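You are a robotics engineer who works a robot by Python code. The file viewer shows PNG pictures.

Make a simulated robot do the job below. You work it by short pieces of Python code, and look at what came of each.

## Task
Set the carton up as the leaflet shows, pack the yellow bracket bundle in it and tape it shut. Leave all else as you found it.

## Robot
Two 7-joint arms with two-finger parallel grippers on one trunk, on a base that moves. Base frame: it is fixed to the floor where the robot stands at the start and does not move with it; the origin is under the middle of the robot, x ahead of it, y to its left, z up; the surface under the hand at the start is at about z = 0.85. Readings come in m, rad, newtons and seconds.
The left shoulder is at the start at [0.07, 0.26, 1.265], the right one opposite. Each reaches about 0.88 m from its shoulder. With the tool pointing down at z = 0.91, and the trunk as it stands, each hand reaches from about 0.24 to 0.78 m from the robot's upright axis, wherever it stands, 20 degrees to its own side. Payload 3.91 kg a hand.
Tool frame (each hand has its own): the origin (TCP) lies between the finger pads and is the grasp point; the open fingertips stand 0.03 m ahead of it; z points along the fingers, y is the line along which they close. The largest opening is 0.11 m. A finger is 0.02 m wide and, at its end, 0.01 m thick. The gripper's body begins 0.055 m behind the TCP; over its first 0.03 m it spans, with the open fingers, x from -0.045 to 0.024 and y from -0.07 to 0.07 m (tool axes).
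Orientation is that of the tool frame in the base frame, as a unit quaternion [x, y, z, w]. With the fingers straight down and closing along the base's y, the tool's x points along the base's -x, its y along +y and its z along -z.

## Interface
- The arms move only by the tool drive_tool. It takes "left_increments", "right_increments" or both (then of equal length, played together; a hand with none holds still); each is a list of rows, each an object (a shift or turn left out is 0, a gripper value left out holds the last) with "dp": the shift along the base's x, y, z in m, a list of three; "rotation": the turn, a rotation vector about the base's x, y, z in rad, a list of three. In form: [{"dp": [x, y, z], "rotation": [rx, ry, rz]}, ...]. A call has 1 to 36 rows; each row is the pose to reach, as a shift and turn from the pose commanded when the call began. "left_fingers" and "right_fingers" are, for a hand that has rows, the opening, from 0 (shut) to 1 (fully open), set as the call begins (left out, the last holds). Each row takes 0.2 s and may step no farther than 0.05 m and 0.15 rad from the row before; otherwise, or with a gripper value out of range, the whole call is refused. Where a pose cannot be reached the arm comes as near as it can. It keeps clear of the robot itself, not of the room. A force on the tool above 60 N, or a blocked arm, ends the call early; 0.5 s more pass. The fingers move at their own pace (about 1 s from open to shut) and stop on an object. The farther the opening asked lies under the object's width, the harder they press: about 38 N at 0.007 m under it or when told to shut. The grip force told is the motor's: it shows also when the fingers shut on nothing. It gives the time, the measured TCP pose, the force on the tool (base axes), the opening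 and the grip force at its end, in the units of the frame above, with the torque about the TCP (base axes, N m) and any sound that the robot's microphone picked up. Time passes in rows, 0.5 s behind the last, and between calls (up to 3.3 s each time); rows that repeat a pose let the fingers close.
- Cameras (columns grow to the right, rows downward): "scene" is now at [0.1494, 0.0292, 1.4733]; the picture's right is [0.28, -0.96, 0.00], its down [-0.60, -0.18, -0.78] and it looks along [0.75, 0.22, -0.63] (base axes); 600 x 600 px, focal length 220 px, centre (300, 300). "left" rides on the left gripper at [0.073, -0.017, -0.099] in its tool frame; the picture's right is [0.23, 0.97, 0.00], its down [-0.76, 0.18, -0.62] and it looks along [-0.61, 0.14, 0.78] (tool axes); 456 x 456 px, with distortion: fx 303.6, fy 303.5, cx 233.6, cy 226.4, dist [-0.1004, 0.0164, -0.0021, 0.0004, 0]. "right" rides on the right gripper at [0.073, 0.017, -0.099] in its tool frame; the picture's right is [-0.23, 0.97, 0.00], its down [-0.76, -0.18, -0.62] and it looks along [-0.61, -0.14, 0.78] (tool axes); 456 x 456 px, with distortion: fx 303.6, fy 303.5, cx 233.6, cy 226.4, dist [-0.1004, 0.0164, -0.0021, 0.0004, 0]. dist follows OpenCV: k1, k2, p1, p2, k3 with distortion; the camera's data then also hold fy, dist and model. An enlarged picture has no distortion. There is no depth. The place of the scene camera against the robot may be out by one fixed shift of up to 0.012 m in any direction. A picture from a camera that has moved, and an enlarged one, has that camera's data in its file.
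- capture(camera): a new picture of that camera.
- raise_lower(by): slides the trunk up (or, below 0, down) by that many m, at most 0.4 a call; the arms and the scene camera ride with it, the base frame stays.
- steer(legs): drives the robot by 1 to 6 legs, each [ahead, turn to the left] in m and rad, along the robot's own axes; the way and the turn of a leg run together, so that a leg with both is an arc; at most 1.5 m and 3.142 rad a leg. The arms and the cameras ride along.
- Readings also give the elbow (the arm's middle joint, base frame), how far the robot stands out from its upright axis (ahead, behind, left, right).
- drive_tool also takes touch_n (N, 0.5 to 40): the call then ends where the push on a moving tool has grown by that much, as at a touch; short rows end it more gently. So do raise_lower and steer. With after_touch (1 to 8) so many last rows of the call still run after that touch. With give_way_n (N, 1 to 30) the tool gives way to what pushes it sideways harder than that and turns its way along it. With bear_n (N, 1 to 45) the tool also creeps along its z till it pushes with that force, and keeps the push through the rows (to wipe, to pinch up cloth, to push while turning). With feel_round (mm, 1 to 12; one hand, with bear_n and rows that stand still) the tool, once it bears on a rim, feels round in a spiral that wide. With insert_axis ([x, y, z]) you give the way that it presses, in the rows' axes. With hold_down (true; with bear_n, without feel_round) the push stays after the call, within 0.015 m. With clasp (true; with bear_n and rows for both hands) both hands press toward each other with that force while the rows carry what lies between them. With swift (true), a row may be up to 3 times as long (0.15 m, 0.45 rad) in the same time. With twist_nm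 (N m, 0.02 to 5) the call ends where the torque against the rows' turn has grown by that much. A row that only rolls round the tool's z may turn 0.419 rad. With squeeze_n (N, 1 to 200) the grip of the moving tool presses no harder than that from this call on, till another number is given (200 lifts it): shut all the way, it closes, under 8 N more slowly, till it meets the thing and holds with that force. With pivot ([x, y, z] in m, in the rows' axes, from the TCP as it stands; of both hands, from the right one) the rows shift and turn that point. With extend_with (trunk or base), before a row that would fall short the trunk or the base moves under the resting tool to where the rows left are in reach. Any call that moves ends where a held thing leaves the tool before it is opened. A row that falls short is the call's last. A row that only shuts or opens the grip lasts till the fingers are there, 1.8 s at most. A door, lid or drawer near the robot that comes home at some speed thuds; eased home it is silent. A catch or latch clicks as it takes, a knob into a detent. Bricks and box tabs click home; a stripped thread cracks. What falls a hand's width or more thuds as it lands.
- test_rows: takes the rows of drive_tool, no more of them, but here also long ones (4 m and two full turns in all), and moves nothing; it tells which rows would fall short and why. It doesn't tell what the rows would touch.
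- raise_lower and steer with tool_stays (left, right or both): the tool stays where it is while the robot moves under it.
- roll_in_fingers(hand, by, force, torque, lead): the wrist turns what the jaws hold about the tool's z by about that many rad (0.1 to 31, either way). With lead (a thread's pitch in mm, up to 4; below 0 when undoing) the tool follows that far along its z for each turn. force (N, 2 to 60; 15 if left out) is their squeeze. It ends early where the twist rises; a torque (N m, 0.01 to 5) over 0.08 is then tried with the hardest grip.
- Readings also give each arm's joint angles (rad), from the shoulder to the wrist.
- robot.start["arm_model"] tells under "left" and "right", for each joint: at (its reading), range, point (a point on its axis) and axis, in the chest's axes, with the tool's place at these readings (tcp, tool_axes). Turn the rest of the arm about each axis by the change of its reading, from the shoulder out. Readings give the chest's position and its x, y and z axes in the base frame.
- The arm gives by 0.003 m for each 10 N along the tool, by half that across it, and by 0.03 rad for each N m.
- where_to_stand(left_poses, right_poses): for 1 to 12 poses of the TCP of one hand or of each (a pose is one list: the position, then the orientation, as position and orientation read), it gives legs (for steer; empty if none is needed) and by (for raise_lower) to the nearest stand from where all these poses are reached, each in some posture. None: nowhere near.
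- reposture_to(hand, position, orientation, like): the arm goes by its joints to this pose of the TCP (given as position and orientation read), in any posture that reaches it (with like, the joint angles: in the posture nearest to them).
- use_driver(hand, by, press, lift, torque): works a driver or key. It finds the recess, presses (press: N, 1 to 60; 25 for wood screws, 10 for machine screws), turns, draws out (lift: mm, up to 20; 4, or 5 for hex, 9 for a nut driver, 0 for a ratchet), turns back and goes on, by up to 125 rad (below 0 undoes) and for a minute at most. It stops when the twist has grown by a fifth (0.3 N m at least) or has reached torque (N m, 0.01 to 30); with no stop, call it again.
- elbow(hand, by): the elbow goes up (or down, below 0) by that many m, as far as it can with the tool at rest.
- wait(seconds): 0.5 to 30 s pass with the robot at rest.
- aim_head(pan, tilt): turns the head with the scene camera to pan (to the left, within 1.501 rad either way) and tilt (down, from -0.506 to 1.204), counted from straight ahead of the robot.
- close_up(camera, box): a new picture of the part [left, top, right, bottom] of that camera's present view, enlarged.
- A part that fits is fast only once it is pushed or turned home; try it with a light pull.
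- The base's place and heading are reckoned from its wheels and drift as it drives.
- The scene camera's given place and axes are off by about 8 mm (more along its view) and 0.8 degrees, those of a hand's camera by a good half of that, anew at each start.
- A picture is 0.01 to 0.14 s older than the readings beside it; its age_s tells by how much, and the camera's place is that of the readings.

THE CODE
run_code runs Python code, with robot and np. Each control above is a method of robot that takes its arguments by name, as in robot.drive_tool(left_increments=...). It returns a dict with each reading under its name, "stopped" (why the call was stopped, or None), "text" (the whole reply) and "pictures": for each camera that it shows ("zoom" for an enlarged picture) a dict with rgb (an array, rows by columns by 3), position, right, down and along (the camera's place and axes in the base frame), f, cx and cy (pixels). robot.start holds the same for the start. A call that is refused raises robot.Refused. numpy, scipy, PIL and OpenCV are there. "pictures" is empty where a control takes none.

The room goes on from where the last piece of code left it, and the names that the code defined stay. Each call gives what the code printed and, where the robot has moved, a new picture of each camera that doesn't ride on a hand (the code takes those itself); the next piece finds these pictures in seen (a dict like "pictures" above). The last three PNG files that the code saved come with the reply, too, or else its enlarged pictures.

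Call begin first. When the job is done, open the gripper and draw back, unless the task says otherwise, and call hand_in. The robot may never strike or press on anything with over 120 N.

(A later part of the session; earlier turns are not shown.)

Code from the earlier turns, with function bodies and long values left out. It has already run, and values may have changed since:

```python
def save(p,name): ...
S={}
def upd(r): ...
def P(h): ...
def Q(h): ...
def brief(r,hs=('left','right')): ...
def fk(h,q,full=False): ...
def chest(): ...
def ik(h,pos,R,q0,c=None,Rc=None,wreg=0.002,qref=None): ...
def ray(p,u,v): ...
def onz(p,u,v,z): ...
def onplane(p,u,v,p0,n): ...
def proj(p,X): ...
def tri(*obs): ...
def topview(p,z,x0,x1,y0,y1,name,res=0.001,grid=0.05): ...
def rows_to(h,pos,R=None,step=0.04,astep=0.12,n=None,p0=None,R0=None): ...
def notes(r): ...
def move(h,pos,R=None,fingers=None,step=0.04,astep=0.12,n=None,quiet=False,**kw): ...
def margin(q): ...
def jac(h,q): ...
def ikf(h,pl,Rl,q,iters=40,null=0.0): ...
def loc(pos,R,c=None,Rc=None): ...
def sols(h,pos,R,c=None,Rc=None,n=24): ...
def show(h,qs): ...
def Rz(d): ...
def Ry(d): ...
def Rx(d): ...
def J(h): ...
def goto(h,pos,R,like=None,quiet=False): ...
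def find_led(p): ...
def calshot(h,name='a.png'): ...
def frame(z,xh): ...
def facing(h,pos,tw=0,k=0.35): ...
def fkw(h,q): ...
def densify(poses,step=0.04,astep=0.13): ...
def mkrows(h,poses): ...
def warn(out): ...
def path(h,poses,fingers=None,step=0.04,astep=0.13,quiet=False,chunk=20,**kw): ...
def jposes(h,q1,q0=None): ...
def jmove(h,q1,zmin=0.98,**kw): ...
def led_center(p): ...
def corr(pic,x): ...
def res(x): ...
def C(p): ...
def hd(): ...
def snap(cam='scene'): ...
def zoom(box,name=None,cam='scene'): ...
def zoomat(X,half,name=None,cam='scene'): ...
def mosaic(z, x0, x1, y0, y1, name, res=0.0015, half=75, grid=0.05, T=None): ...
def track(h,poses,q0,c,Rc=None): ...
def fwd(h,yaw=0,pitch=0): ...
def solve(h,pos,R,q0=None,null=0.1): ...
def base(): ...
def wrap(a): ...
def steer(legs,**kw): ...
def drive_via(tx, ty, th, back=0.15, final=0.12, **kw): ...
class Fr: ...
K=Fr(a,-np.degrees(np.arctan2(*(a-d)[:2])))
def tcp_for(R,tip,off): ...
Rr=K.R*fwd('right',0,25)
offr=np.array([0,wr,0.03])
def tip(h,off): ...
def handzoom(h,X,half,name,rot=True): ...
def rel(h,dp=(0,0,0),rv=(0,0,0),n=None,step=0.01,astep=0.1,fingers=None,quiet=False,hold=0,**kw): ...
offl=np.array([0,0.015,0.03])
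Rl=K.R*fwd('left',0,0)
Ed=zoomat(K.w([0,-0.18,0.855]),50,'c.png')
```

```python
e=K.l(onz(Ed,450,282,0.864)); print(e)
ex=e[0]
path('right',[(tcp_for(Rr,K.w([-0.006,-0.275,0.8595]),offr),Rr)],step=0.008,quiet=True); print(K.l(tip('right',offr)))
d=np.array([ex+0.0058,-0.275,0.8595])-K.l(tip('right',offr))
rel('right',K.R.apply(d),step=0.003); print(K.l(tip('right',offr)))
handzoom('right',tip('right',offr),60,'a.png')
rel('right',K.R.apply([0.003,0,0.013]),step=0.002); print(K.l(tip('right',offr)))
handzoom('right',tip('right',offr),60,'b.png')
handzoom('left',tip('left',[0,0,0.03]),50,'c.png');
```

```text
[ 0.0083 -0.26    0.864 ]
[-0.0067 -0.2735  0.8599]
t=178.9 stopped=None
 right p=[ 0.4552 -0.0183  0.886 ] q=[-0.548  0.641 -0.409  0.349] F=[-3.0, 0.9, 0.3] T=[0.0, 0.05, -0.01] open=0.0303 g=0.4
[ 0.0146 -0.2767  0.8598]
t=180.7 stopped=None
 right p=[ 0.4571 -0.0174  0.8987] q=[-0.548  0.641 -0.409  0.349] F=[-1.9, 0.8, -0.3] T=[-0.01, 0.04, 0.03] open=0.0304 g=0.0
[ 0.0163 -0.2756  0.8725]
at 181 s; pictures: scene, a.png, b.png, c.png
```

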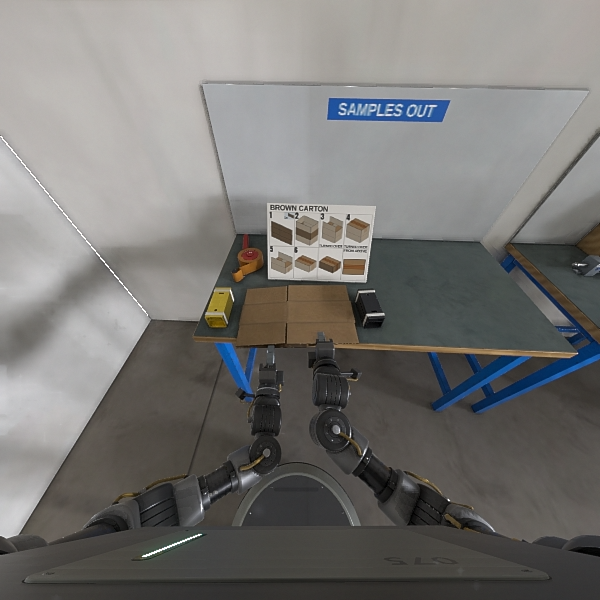

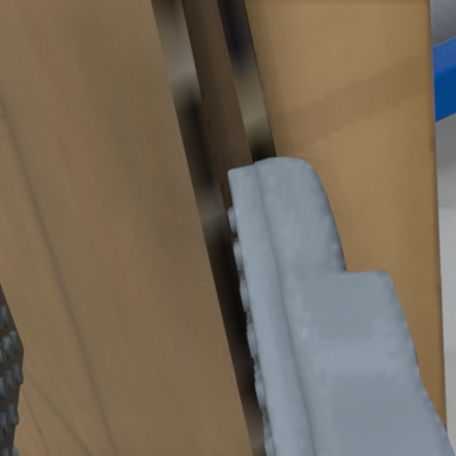

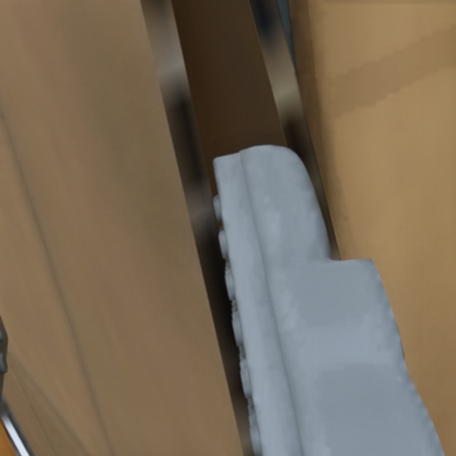

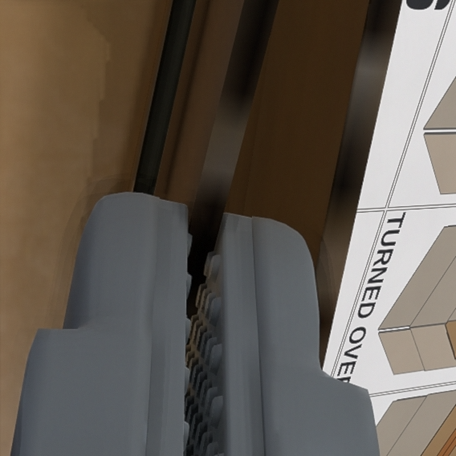

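```python
rel('right',K.R.apply([0.004,0,0.004]),step=0.002); print(K.l(tip('right',offr)))
handzoom('right',tip('right',offr),60,'a.png')
rel('right',K.R.apply([0.006,0,0.002]),step=0.002); print(K.l(tip('right',offr)))
handzoom('right',tip('right',offr),60,'b.png')
Ed=zoomat(K.w([0,-0.18,0.855]),50,'c.png')
```

```text
t=181.6 stopped=None
 right p=[ 0.4621 -0.0189  0.9021] q=[-0.549  0.642 -0.406  0.349] F=[-0.6, -0.1, -0.5] T=[-0.03, 0.09, 0.02] open=0.0304 g=0.4
[ 0.0213 -0.2761  0.8758]
t=182.7 stopped=None
 right p=[ 0.4678 -0.0199  0.9044] q=[-0.549  0.642 -0.406  0.349] F=[-1.1, 0.5, -0.5] T=[0.0, 0.0, 0.01] open=0.0304 g=0.8
[ 0.0271 -0.2762  0.8781]
at 183 s; pictures: scene, a.png, b.png, c.png
```

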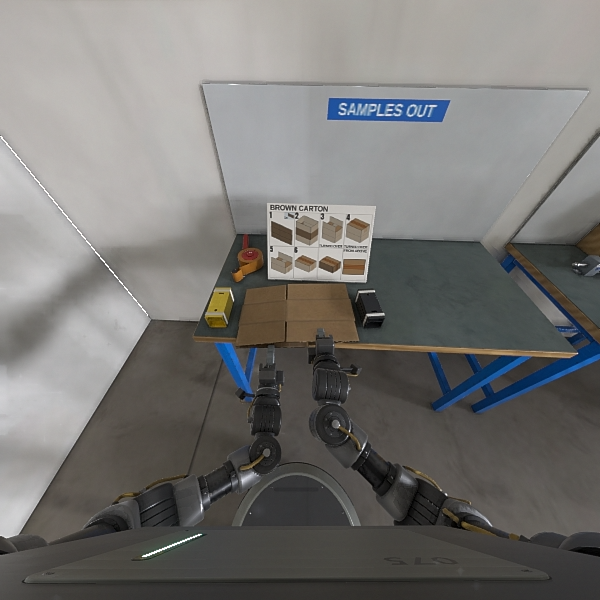

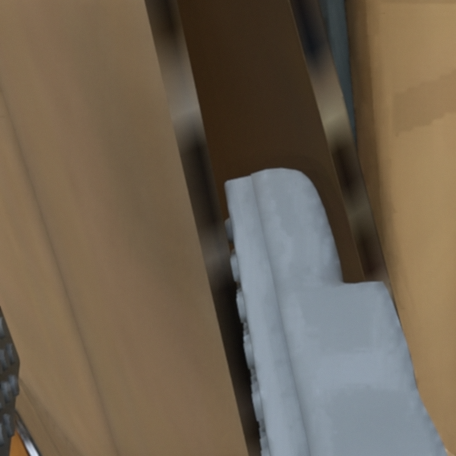

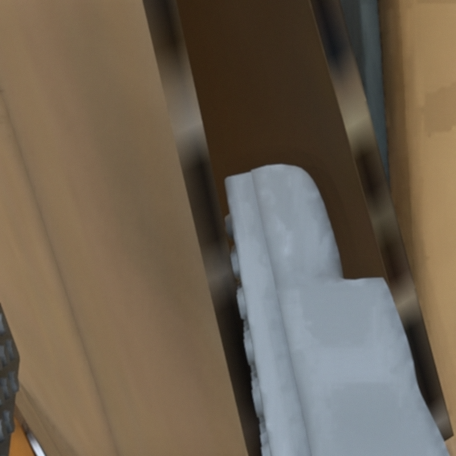

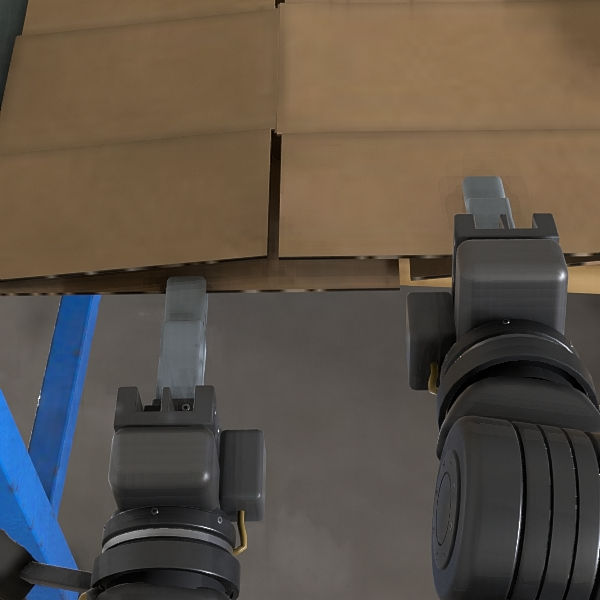

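```python
Rr0=K.R*fwd('right',0,0)
path('right',[(tcp_for(K.R*fwd('right',0,12),K.w([0.037,-0.275,0.886]),offr),K.R*fwd('right',0,12)),(tcp_for(Rr0,K.w([0.045,-0.274,0.895]),offr),Rr0),(tcp_for(Rr0,K.w([0.045,-0.267,0.912]),offr),Rr0)],step=0.006,astep=0.06)
print(K.l(tip('right',offr)))
Ed=zoomat(K.w([0.05,-0.18,0.88]),95,'c.png')
pl=snap('left'); save(pl,'a.png')
```

```text
t=185.5 stopped=None
 right p=[ 0.4778 -0.011   0.9271] q=[ 0.458 -0.538  0.54  -0.456] F=[-0.4, -0.6, -1.3] T=[-0.01, 0.09, -0.06] open=0.0304 g=0.8
  j [ 0.084  0.038 -0.913  1.6    0.909 -0.099 -1.559]
[ 0.0448 -0.2662  0.9122]
at 186 s; pictures: scene, c.png, a.png
```

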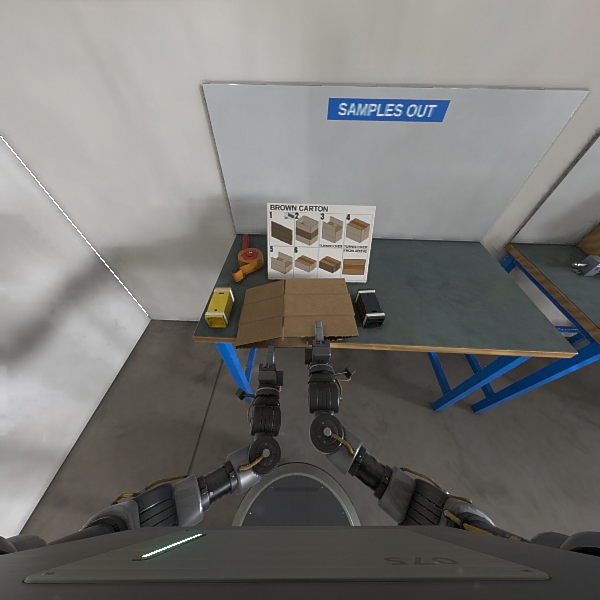

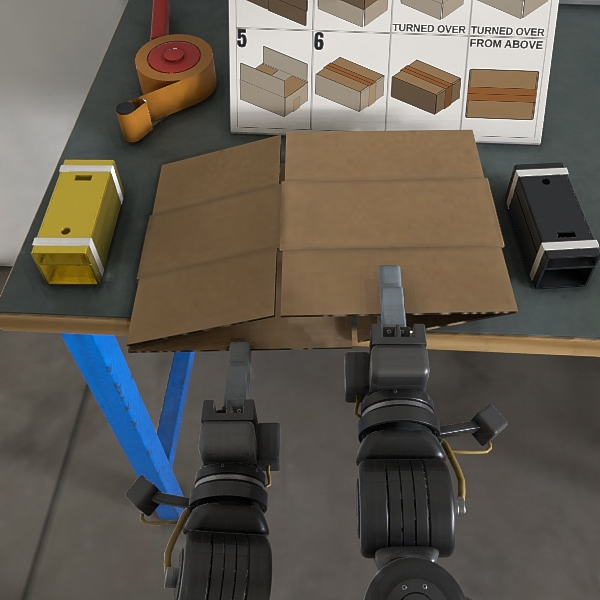

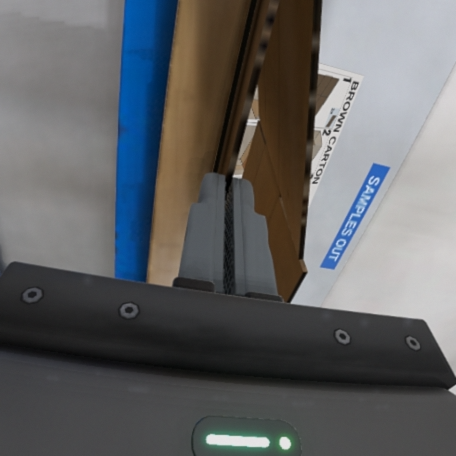

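```python
def rel2(dl=(0,0,0),dr=None,rl=(0,0,0),rr=None,n=None,step=0.01,astep=0.1,quiet=False,hold=0,**kw):
    dl=np.array(dl,float); dr=dl if dr is None else np.array(dr,float); rl=np.array(rl,float); rr=rl if rr is None else np.array(rr,float)
    if n is None: n=max(1,int(np.ceil(max(np.linalg.norm(dl)/step,np.linalg.norm(dr)/step,np.linalg.norm(rl)/astep,np.linalg.norm(rr)/astep)-1e-9)))
    f=lambda d,r:[{'dp':list(map(float,d*min(i,n)/n)),'rotation':list(map(float,r*min(i,n)/n))} for i in range(1,n+1+hold)]
    out=upd(robot.drive_tool(left_increments=f(dl,rl),right_increments=f(dr,rr),**kw)); out['bad']=warn(out)
    if not quiet: brief(out)
    return out
rel('right',K.R.apply([0,0.005,0]),fingers=0.0,hold=4)
rel2(K.R.apply([-0.03,0,0]),step=0.008)
rel('left',fingers=0.11,hold=2,quiet=True)
Rl=K.R*fwd('left',-20,0)
path('left',[(K.w([-0.025,-0.11,0.853]),K.R*fwd('left',-5,0)),(K.w([-0.002,-0.062,0.853]),Rl)],step=0.008,astep=0.06)
Ed=zoomat(K.w([0.03,-0.18,0.88]),95,'c.png')
pl=snap('left'); save(pl,'a.png')
```

```text
t=186.6 stopped=None
 right p=[ 0.4787 -0.0047  0.928 ] q=[ 0.459 -0.54   0.54  -0.455] F=[0.4, 2.8, -0.1] T=[0.04, 0.2, -0.02] open=0.0026 g=37.7
t=187.9 stopped=None
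 left p=[0.4375 0.1463 0.8547] q=[0.535 0.46  0.459 0.54 ] F=[-0.2, -3.0, 1.9] T=[-0.04, -0.08, -0.04] open=0.0019 g=37.9
 right p=[ 0.4487 -0.001   0.9268] q=[-0.46   0.541 -0.538  0.454] F=[-0.7, 3.6, -0.7] T=[0.02, 0.26, 0.08] open=0.0026 g=37.5
t=191.8 stopped=None
 left p=[0.4935 0.1933 0.8542] q=[0.61  0.358 0.358 0.609] F=[0.6, -0.2, -0.2] T=[-0.01, -0.01, -0.01] open=0.0123 g=0.1
  j [ 0.162  0.436 -1.119  1.513  0.742  0.044 -1.07 ]
at 192 s; pictures: scene, c.png, a.png
```

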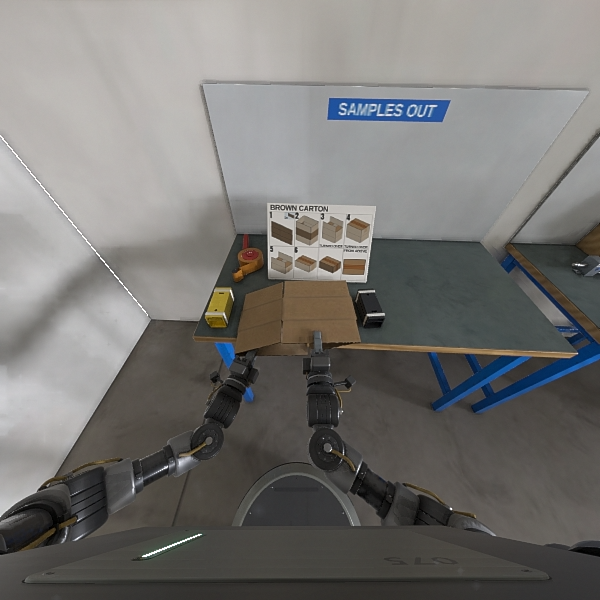

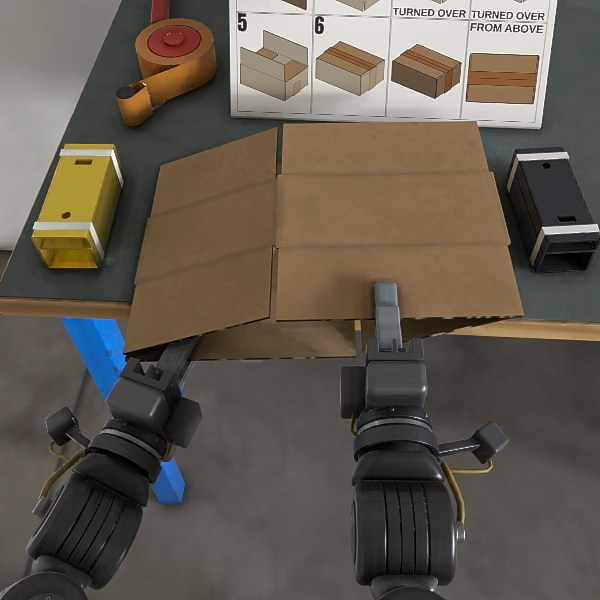

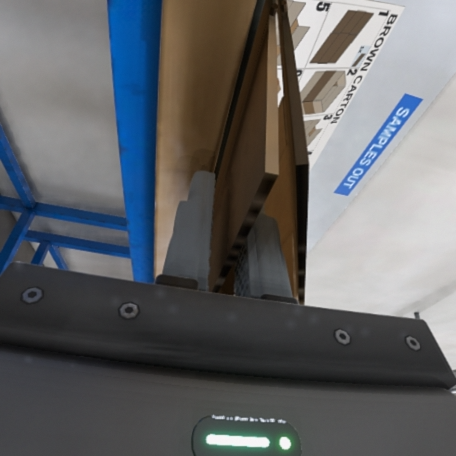

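```python
rel('left',fingers=0.0,hold=3)
rel('right',fingers=0.085,hold=2,quiet=True)
print(K.l(P('right')))
Rr1=K.R*fwd('right',20,0)
path('right',[(K.w([-0.008,-0.268,0.965]),K.R*fwd('right',10,0)),(K.w([-0.002,-0.275,0.998]),Rr1)],step=0.008,astep=0.06)
brief(S,['left'])
Ed=zoomat(K.w([0.03,-0.15,0.93]),105,'c.png')
pl=snap('right'); save(pl,'a.png')
```

```text
t=193.4 stopped=None
 left p=[0.4936 0.193  0.8542] q=[0.609 0.357 0.358 0.611] F=[-0.1, -1.7, 2.2] T=[-0.18, -0.08, 0.05] open=0.0027 g=38.3
[-0.0148 -0.2624  0.9283]
t=197.1 stopped=None
 right p=[ 0.4582 -0.0126  0.9928] q=[ 0.553 -0.454  0.439 -0.543] F=[-1.0, 9.8, -10.1] T=[0.06, 0.55, 0.17] open=0.0117 g=10.4
  j [ 0.161  0.351 -0.976  1.974  0.609 -0.372 -1.405]
t=197.1 stopped=None
 left p=[0.4936 0.1895 0.8589] q=[0.601 0.358 0.359 0.618] F=[0.0, -9.0, 10.8] T=[-0.63, -0.51, 0.23] open=0.0028 g=38.0
at 197 s; pictures: scene, c.png, a.png
```

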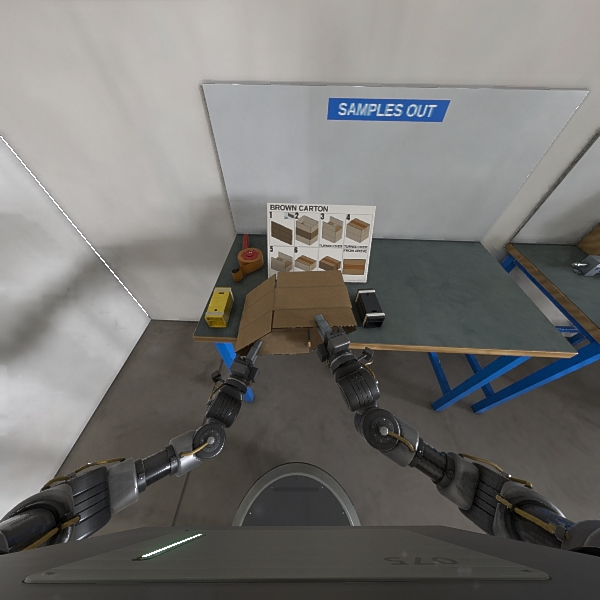

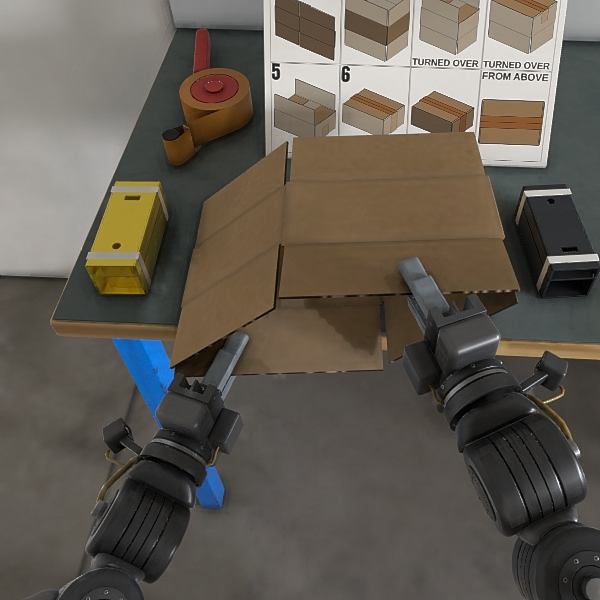

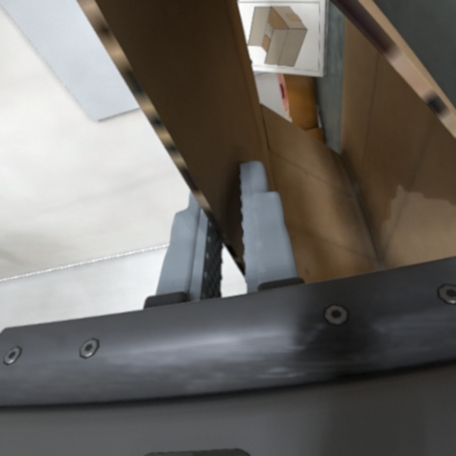

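```python
def F(h): return np.array(S[h+'_contact_force'])
for i in range(3):
    rel('right',K.R.apply([0,0.007,0]),step=0.004,hold=3,quiet=True)
    print(K.l(P('right')),K.R.inv().apply(F('right')),K.R.inv().apply(F('left')),S['right_opening'])
    if np.linalg.norm(F('right'))<2.5: break
Ed=zoomat(K.w([0.03,-0.15,0.93]),105,'c.png')
pl=snap('right'); save(pl,'a.png')
```

```text
[-0.0034 -0.2652  0.9941] [-3.0133  4.8837 -6.8   ] [ 2.1176 -6.243   8.5   ] 0.0108
[-0.0024 -0.2597  0.9966] [-2.6165  2.4154 -5.3   ] [ 3.1701 -3.3392  7.7   ] 0.01
  ! stopped in row 5 (right hand): the held thing left the tool; the commanded pose is now the measured one
[-0.0034 -0.2506  0.9942] [ 0.201  0.64  -1.4  ] [ 0.2345 -2.0893  1.3   ] 0.0105
at 201 s; pictures: scene, c.png, a.png
```

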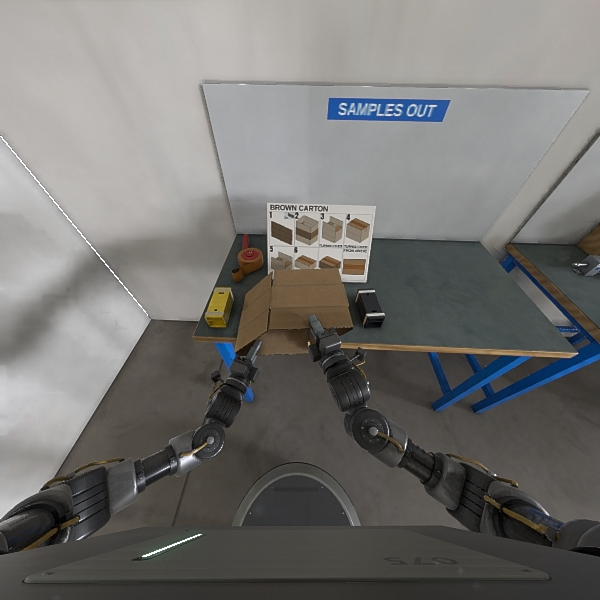

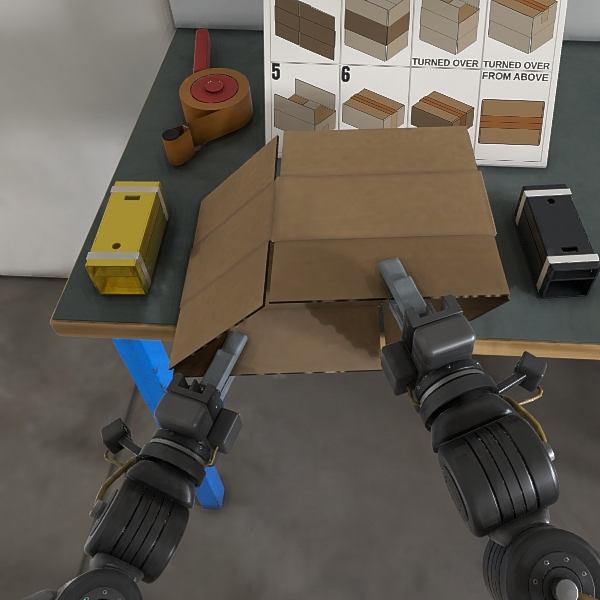

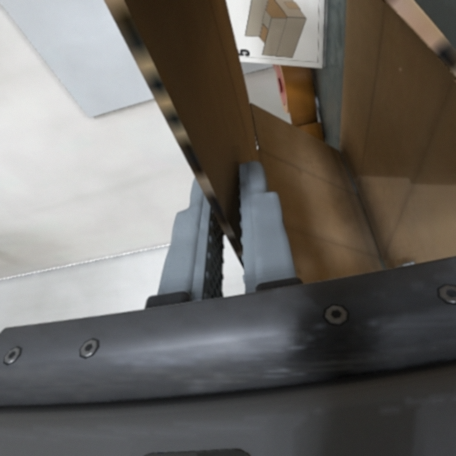

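```python
for z in (0.99,1.0): print(K.l(onz(Ed,268,300,z)),K.l(onz(Ed,508,294,z)),K.l(onz(Ed,272,241,z-0.01)))
print(K.l(onz(Ed,169,366,0.855)),K.l(onz(Ed,383,369,0.855)))
rel('right',[0,0,-0.003],fingers=0.0,hold=4)
print(K.l(P('right')),K.R.inv().apply(F('right')),K.R.inv().apply(F('left')))
Ed=zoomat(K.w([0.03,-0.15,0.93]),105,'c.png')
```

```text
[-0.0104 -0.1223  0.99  ] [-0.0044 -0.3578  0.99  ] [ 0.0724 -0.1189  0.98  ]
[-0.0172 -0.1238  1.    ] [-0.0114 -0.3546  1.    ] [ 0.0641 -0.1204  0.99  ]
[-0.0074  0.0025  0.855 ] [-0.0128 -0.2399  0.855 ]
t=201.6 stopped=None
 right p=[0.4624 0.0065 0.9892] q=[ 0.558 -0.456  0.441 -0.536] F=[-0.2, 2.9, 1.1] T=[-0.11, 0.32, 0.03] open=0.0026 g=38.1
[-0.0032 -0.2511  0.9892] [-0.6577  2.8315  1.1   ] [-0.1128 -2.4489  5.1   ]
at 202 s; pictures: scene, c.png
```

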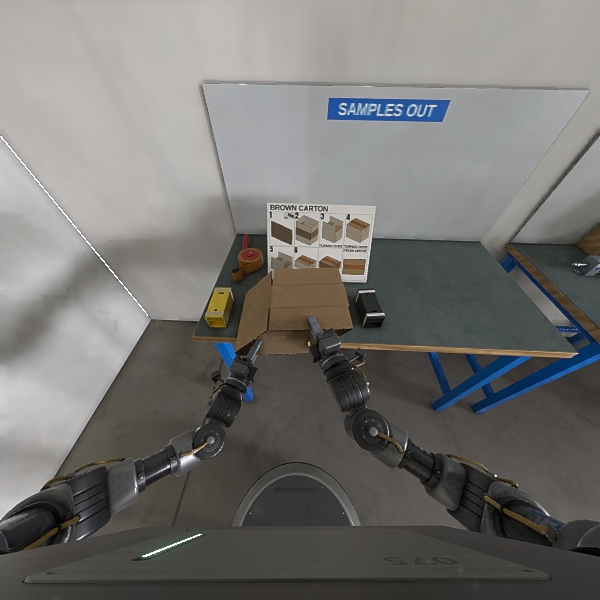

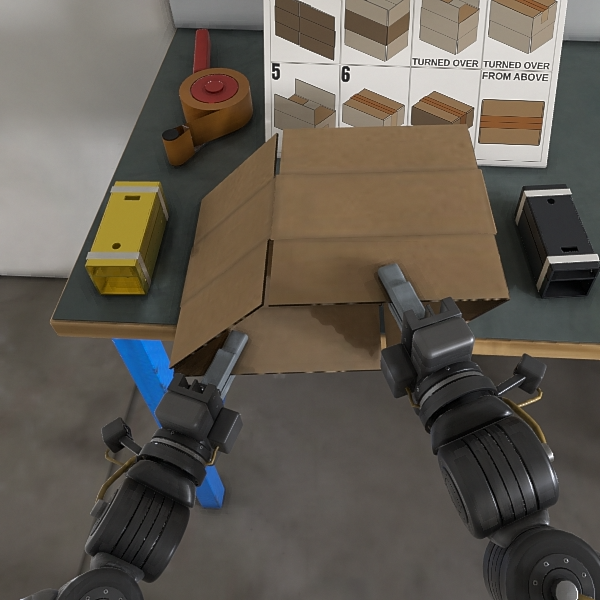

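```python
rel2([0,0,0.02],step=0.005,hold=3,quiet=True)
def st():
    fl,fr=K.R.inv().apply(F('left')),K.R.inv().apply(F('right'))
    d=K.l(P('right'))-K.l(P('left'))
    print('d',d,'Fr',np.round(fr,1),'Fl',np.round(fl,1),'Tr',np.round(K.R.inv().apply(S['right_ft_torque']),2),'Tl',np.round(K.R.inv().apply(S['left_ft_torque']),2))
    return d,(fr-fl)/2
d,f=st()
OFFY=d[1]+0.1175   # lateral hand offset when square
print(OFFY)
def phi_now():
    d=K.l(P('right'))-K.l(P('left')); return np.degrees(np.arctan2(d[2]-0.003,-(d[1]-OFFY))),np.hypot(d[2]-0.003,d[1]-OFFY)
def open_step(dphi,gain=0.0005):
    d=K.l(P('right'))-K.l(P('left')); f=K.R.inv().apply(F('right')-F('left'))/2
    ph,rad=phi_now(); a0=np.radians(ph); a1=np.radians(ph+dphi)
    er=np.array([0,-np.cos(a0),np.sin(a0)])
    mv=rad*np.array([0,-np.cos(a1)+np.cos(a0),np.sin(a1)-np.sin(a0)])+np.clip(gain*(f@er),-0.003,0.003)*er+np.array([np.clip(gain*f[0],-.002,.002),0,0])
    r=rel2(K.R.apply([0,-mv[1]/2,0]),K.R.apply([mv[0],mv[1]/2,mv[2]]),step=0.004,hold=3,quiet=True)
    print('phi %.1f rad %.4f'%phi_now(),end=' '); st(); return r
for i in range(6):
    r=open_step(7)
    if r['bad'] or np.linalg.norm(F('right'))>12: break
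Ed=zoomat(K.w([0.03,-0.15,0.95]),110,'c.png')
```

```text
d [-0.0025 -0.1838  0.1312] Fr [-0.2  2.5 -5.1] Fl [-0.6 -2.7  3.7] Tr [-0.18  0.32  0.1 ] Tl [-0.17 -0.13 -0.04]
-0.06631982376346951
phi 54.5 rad 0.1752 d [-0.0034 -0.168   0.1457] Fr [ 0.4  0.5 -2.8] Fl [-0.7 -0.4  1.3] Tr [-0.17  0.18  0.05] Tl [-0.15 -0.07 -0.09]
phi 62.4 rad 0.1745 d [-0.0019 -0.1471  0.1577] Fr [-0.6 -0.5 -2.3] Fl [0.5 0.4 0.6] Tr [-0.24  0.22  0.23] Tl [-0.06 -0.01 -0.2 ]
phi 68.2 rad 0.1731 d [-0.0027 -0.1305  0.1638] Fr [ 0.4 -1.7 -2.3] Fl [-0.2 -0.   0.2] Tr [-0.18  0.12  0.28] Tl [-0.04  0.02 -0.23]
phi 75.0 rad 0.1743 d [-0.0031 -0.1115  0.1713] Fr [-0.5 -0.7 -1. ] Fl [0. 1. 0.] Tr [-0.14  0.07  0.26] Tl [-0.04  0.06 -0.22]
phi 82.4 rad 0.1723 d [-0.0021 -0.0893  0.1738] Fr [ 0.4 -2.  -0.2] Fl [ 0.9  1.9 -0.6] Tr [-0.12  0.01  0.22] Tl [ 0.    0.16 -0.21]
phi 89.6 rad 0.1727 d [-0.004  -0.0674  0.1757] Fr [ 0.2 -1.  -1.2] Fl [ 0.3  1.4 -0.5] Tr [-0.15  0.01  0.2 ] Tl [-0.05  0.03 -0.24]
at 212 s; pictures: scene, c.png
```

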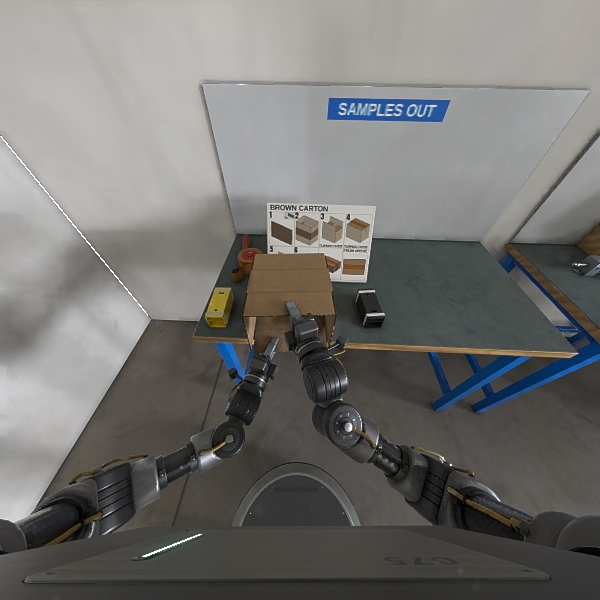

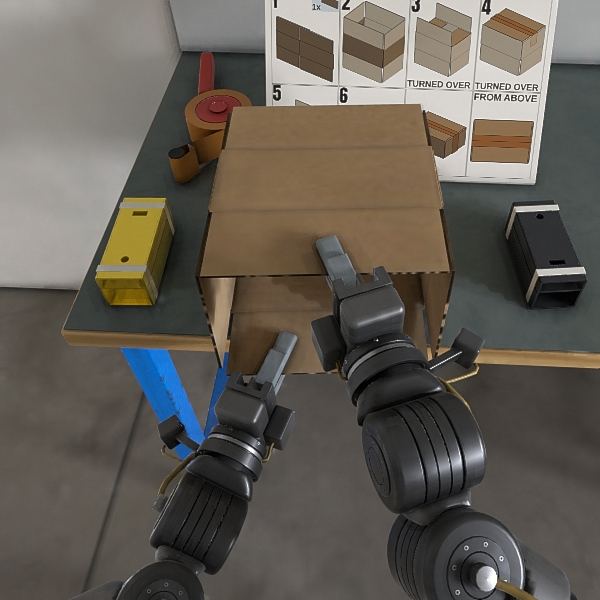

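```python
rel2([0,0,-0.0195],step=0.005,hold=2,quiet=True); st()
E90=zoomat(K.w([0.03,-0.17,0.95]),110,'a.png')
rel('right',[0,0,-0.008],fingers=0.6,hold=5)
upd(robot.wait(seconds=2))
Ed=zoomat(K.w([0.03,-0.17,0.95]),110,'c.png')
pl=snap('right'); save(pl,'b.png')
```

```text
d [-0.0037 -0.0699  0.1747] Fr [-0.  -1.1 -1.2] Fl [ 0.4  0.7 -0.8] Tr [-0.11  0.    0.24] Tl [ 0.04  0.1  -0.22]
t=214.3 stopped=None
 right p=[0.4718 0.0645 1.0251] q=[ 0.551 -0.453  0.445 -0.541] F=[-0.2, 0.2, 0.7] T=[-0.02, 0.0, 0.0] open=0.0659 g=0.0
at 216 s; pictures: scene, a.png, c.png, b.png
```

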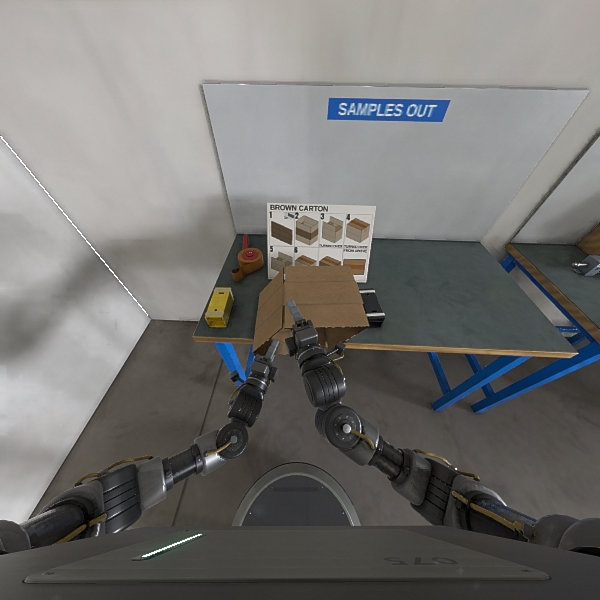

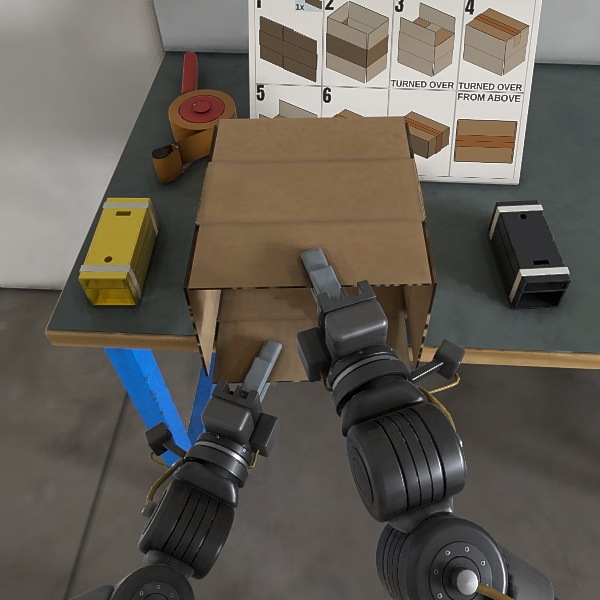

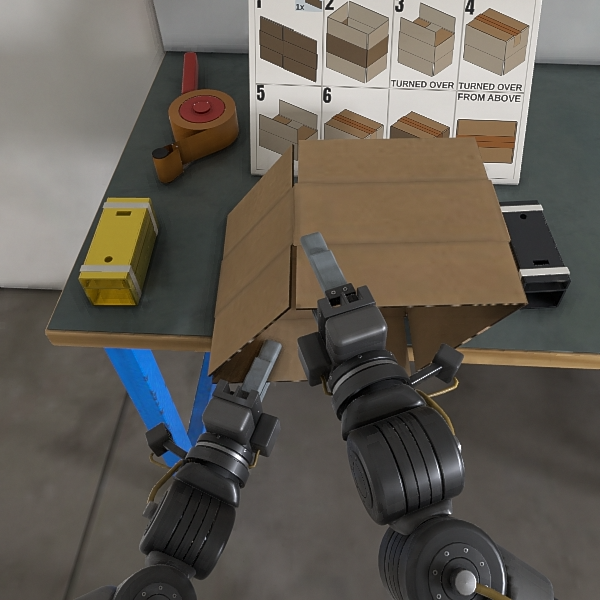

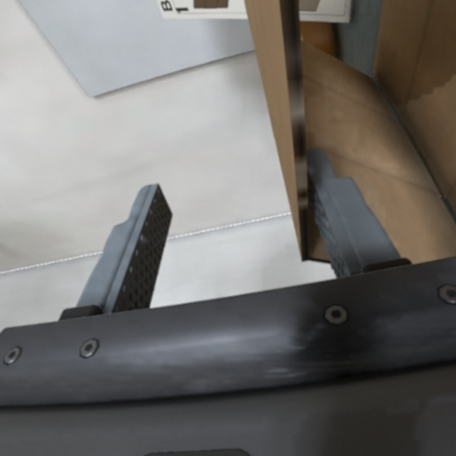

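```python
rel('right',[0,0,-0.014],step=0.005,hold=2,quiet=True)
pl=snap('right'); save(pl,'a.png')
Ed=zoomat(K.w([0.03,-0.17,0.95]),110,'c.png')
print(K.l(P('right')),K.l(P('left')))
```

```text
[-0.0033 -0.1918  1.0115] [ 0.0004 -0.1216  0.8581]
at 217 s; pictures: scene, a.png, c.png
```

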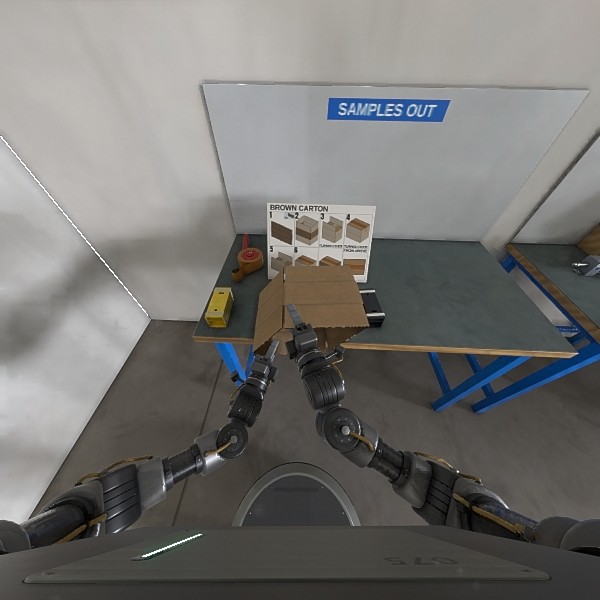

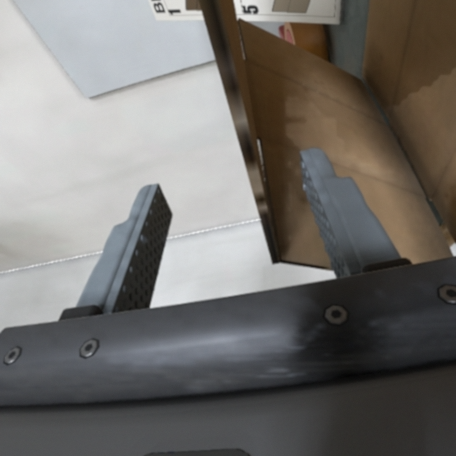

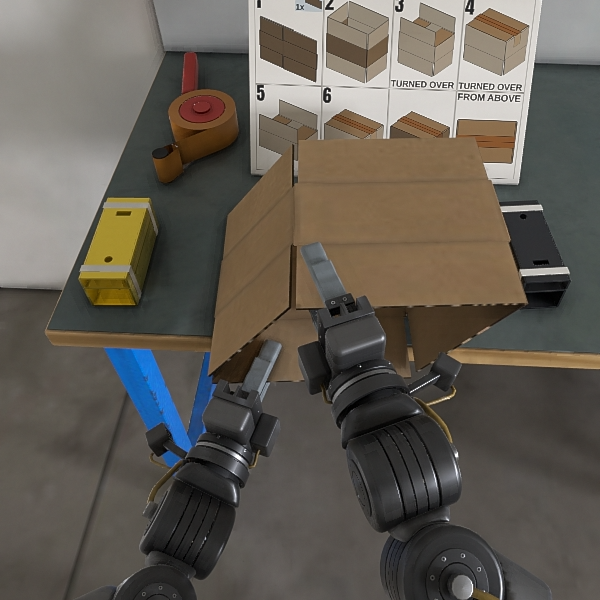

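```python
a=K.l(onz(Ed,296,308,1.002)); b=K.l(onz(Ed,527,303,1.002)); print(a,b)
print('at square',K.l(onz(E90,191,288,1.034)),K.l(onz(E90,432,283,1.034)),K.l(onz(E90,213,383,0.858)),K.l(onz(E90,416,378,0.858)))
path('right',[(K.w([-0.003,-0.23,1.0015]),Rr1)],fingers=0.2,step=0.01,quiet=True)
Rr2=K.R*fwd('right',25,0)
path('right',[(K.w([b[0]+0.026,b[1]+0.052,1.0015]),Rr2)],step=0.012,quiet=True)
pl=snap('right'); save(pl,'a.png')
Ed=zoomat(K.w([0.03,-0.17,0.95]),110,'c.png')
print(K.l(P('right')))
```

```text
[-0.0153 -0.1668  1.002 ] [-0.0104 -0.4002  1.002 ]
at square [-0.0137 -0.0675  1.034 ] [-0.0087 -0.2998  1.034 ] [-0.0212 -0.0641  0.858 ] [-0.0164 -0.3026  0.858 ]
[ 0.0156 -0.3486  0.9997]
at 221 s; pictures: scene, a.png, c.png
```

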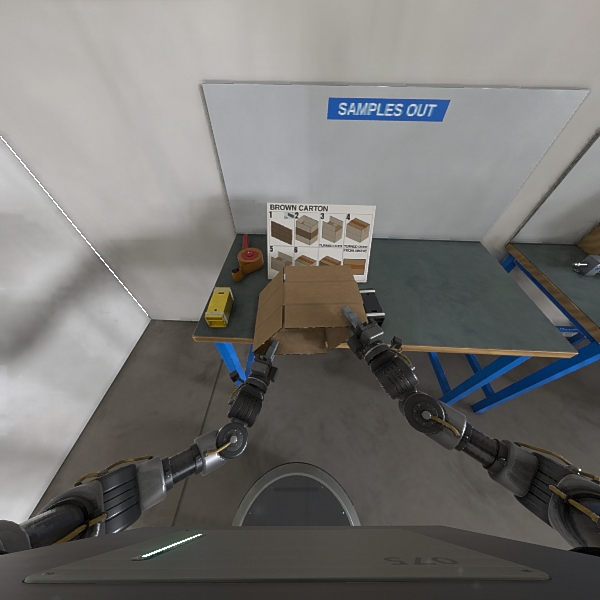

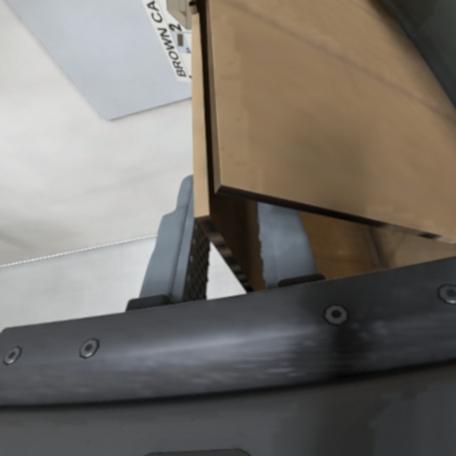

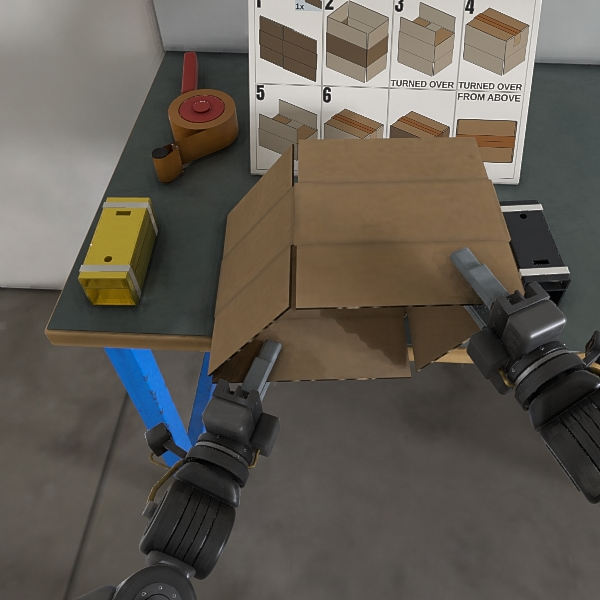

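```python
rel('right',[0,0,0.002],fingers=0.0,hold=3)
rel2([0,0,0.025],step=0.005,hold=2,quiet=True)
d,f=st(); OFFY=d[1]+0.1002; print(OFFY,phi_now())
while phi_now()[0]<119:
    r=open_step(min(8,123-phi_now()[0]))
    if r['bad'] or np.linalg.norm(F('right'))>12: break
Ed=zoomat(K.w([0.03,-0.17,0.95]),120,'c.png')
```

```text
t=222.1 stopped=None
 right p=[ 0.4643 -0.0924  1.0027] q=[ 0.57  -0.428  0.423 -0.56 ] F=[-0.2, 2.9, -0.6] T=[-0.12, 0.27, 0.1] open=0.0030 g=37.9
d [ 0.0146 -0.2235  0.1461] Fr [-0.2  2.6 -4.4] Fl [ 0.9 -3.4  3.9] Tr [-0.26  0.3   0.02] Tl [-0.15 -0.17  0.04]
-0.12332239189428847 (np.float64(54.99991905592431), np.float64(0.17469301646030388))
phi 62.4 rad 0.1713 d [ 0.0147 -0.2027  0.1548] Fr [ 0.   0.4 -2.7] Fl [ 0.5 -0.8  0.4] Tr [-0.18  0.15  0.01] Tl [-0.05 -0.02  0.  ]
phi 71.1 rad 0.1724 d [ 0.0152 -0.1793  0.1661] Fr [-0.   0.1 -1.3] Fl [0.3 0.  0.8] Tr [-0.22  0.15  0.09] Tl [-0.03  0.07  0.  ]
phi 79.2 rad 0.1718 d [ 0.0147 -0.1554  0.1718] Fr [-0.5 -1.1 -0.7] Fl [ 1.   0.8 -1.8] Tr [-0.07  0.07  0.06] Tl [0.03 0.14 0.02]
phi 86.4 rad 0.1715 d [ 0.0144 -0.134   0.1742] Fr [-0.2  0.2  0. ] Fl [-0.3  1.  -1.7] Tr [-0.15 -0.    0.01] Tl [0.12 0.15 0.02]
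phi 94.9 rad 0.1712 d [ 0.0145 -0.1086  0.1736] Fr [ 0.3 -1.2  1.5] Fl [ 0.3  1.  -1.8] Tr [-0.17  0.02  0.07] Tl [0.12 0.17 0.01]
phi 103.4 rad 0.1726 d [ 0.0161 -0.0833  0.1709] Fr [-0.9 -1.1 -1.3] Fl [0.4 0.5 0.1] Tr [-0.22  0.09  0.06] Tl [0.04 0.15 0.  ]
phi 110.5 rad 0.1720 d [ 0.0152 -0.063   0.1641] Fr [-0.2 -1.2 -0.9] Fl [ 0.5  1.9 -0.9] Tr [-0.27  0.06  0.01] Tl [-0.02  0.1   0.  ]
phi 118.5 rad 0.1741 d [ 0.0139 -0.0402  0.156 ] Fr [ 0.4 -0.1  1.5] Fl [ 0.3  1.1 -2. ] Tr [-0.14  0.03  0.  ] Tl [ 0.09  0.19 -0.01]
phi 123.3 rad 0.1739 d [ 0.0144 -0.0278  0.1483] Fr [-0.3 -0.7 -0.6] Fl [ 1.2  1.4 -0.4] Tr [-0.2   0.04  0.01] Tl [0.03 0.12 0.  ]
at 237 s; pictures: scene, c.png
```

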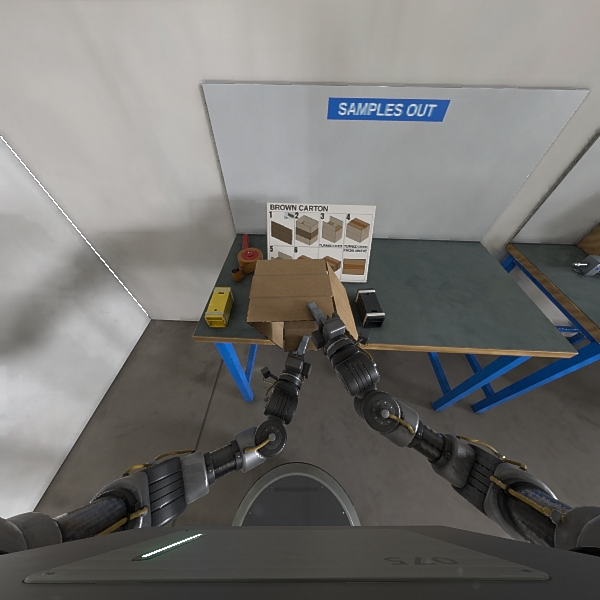

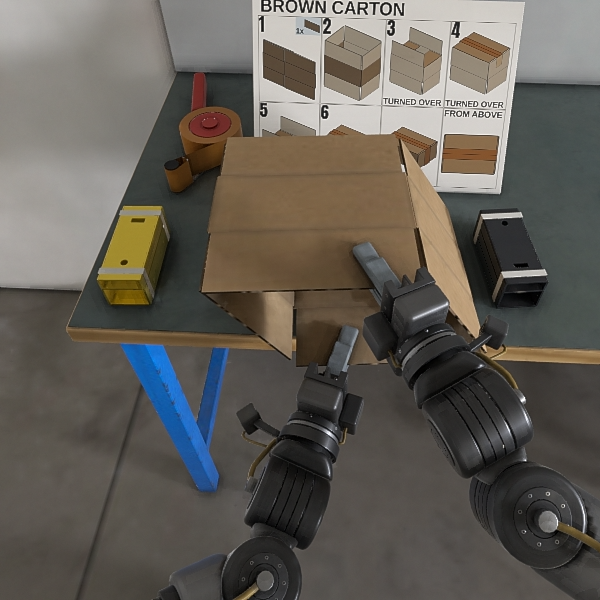

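```python
while phi_now()[0]>92:
    r=open_step(-min(8,phi_now()[0]-90))
    if r['bad'] or np.linalg.norm(F('right'))>12: break
rel2([0,0,0.856-P('left')[2]],step=0.005,hold=2,quiet=True); st()
E90=zoomat(K.w([0.03,-0.2,0.95]),110,'a.png')
rel('right',[0,0,0],fingers=0.25,hold=4)
upd(robot.wait(seconds=2))
Ed=zoomat(K.w([0.03,-0.2,0.95]),110,'c.png')
```

```text
phi 115.0 rad 0.1731 d [ 0.0155 -0.0503  0.1599] Fr [-0.8 -1.9 -2.1] Fl [ 0.2  0.6 -0.4] Tr [-0.22  0.11  0.05] Tl [ 0.02  0.05 -0.02]
phi 107.0 rad 0.1720 d [ 0.0138 -0.0731  0.1675] Fr [ 0.2 -0.1  0.3] Fl [-0.2 -0.2 -0.1] Tr [-0.09  0.04 -0.01] Tl [0.08 0.1  0.  ]
phi 99.1 rad 0.1718 d [ 0.0146 -0.0961  0.1726] Fr [0.1 0.  0.4] Fl [0.1 1.2 0. ] Tr [-0.11  0.02  0.04] Tl [ 0.12  0.13 -0.03]
phi 90.8 rad 0.1729 d [ 0.0139 -0.1208  0.1759] Fr [0.3 0.2 0.2] Fl [-1.1 -0.6 -1.3] Tr [-0.14 -0.   -0.06] Tl [ 0.2   0.11 -0.01]
d [ 0.0142 -0.1203  0.1749] Fr [ 0.2  0.4 -0.2] Fl [ 0.1 -0.2 -0.9] Tr [-0.14 -0.   -0.01] Tl [0.15 0.12 0.04]
t=246.0 stopped=None
 right p=[ 0.4711 -0.0389  1.0291] q=[ 0.565 -0.427  0.425 -0.564] F=[0.3, -0.4, 0.6] T=[-0.01, -0.01, 0.0] open=0.0278 g=0.0
at 248 s; pictures: scene, a.png, c.png
```

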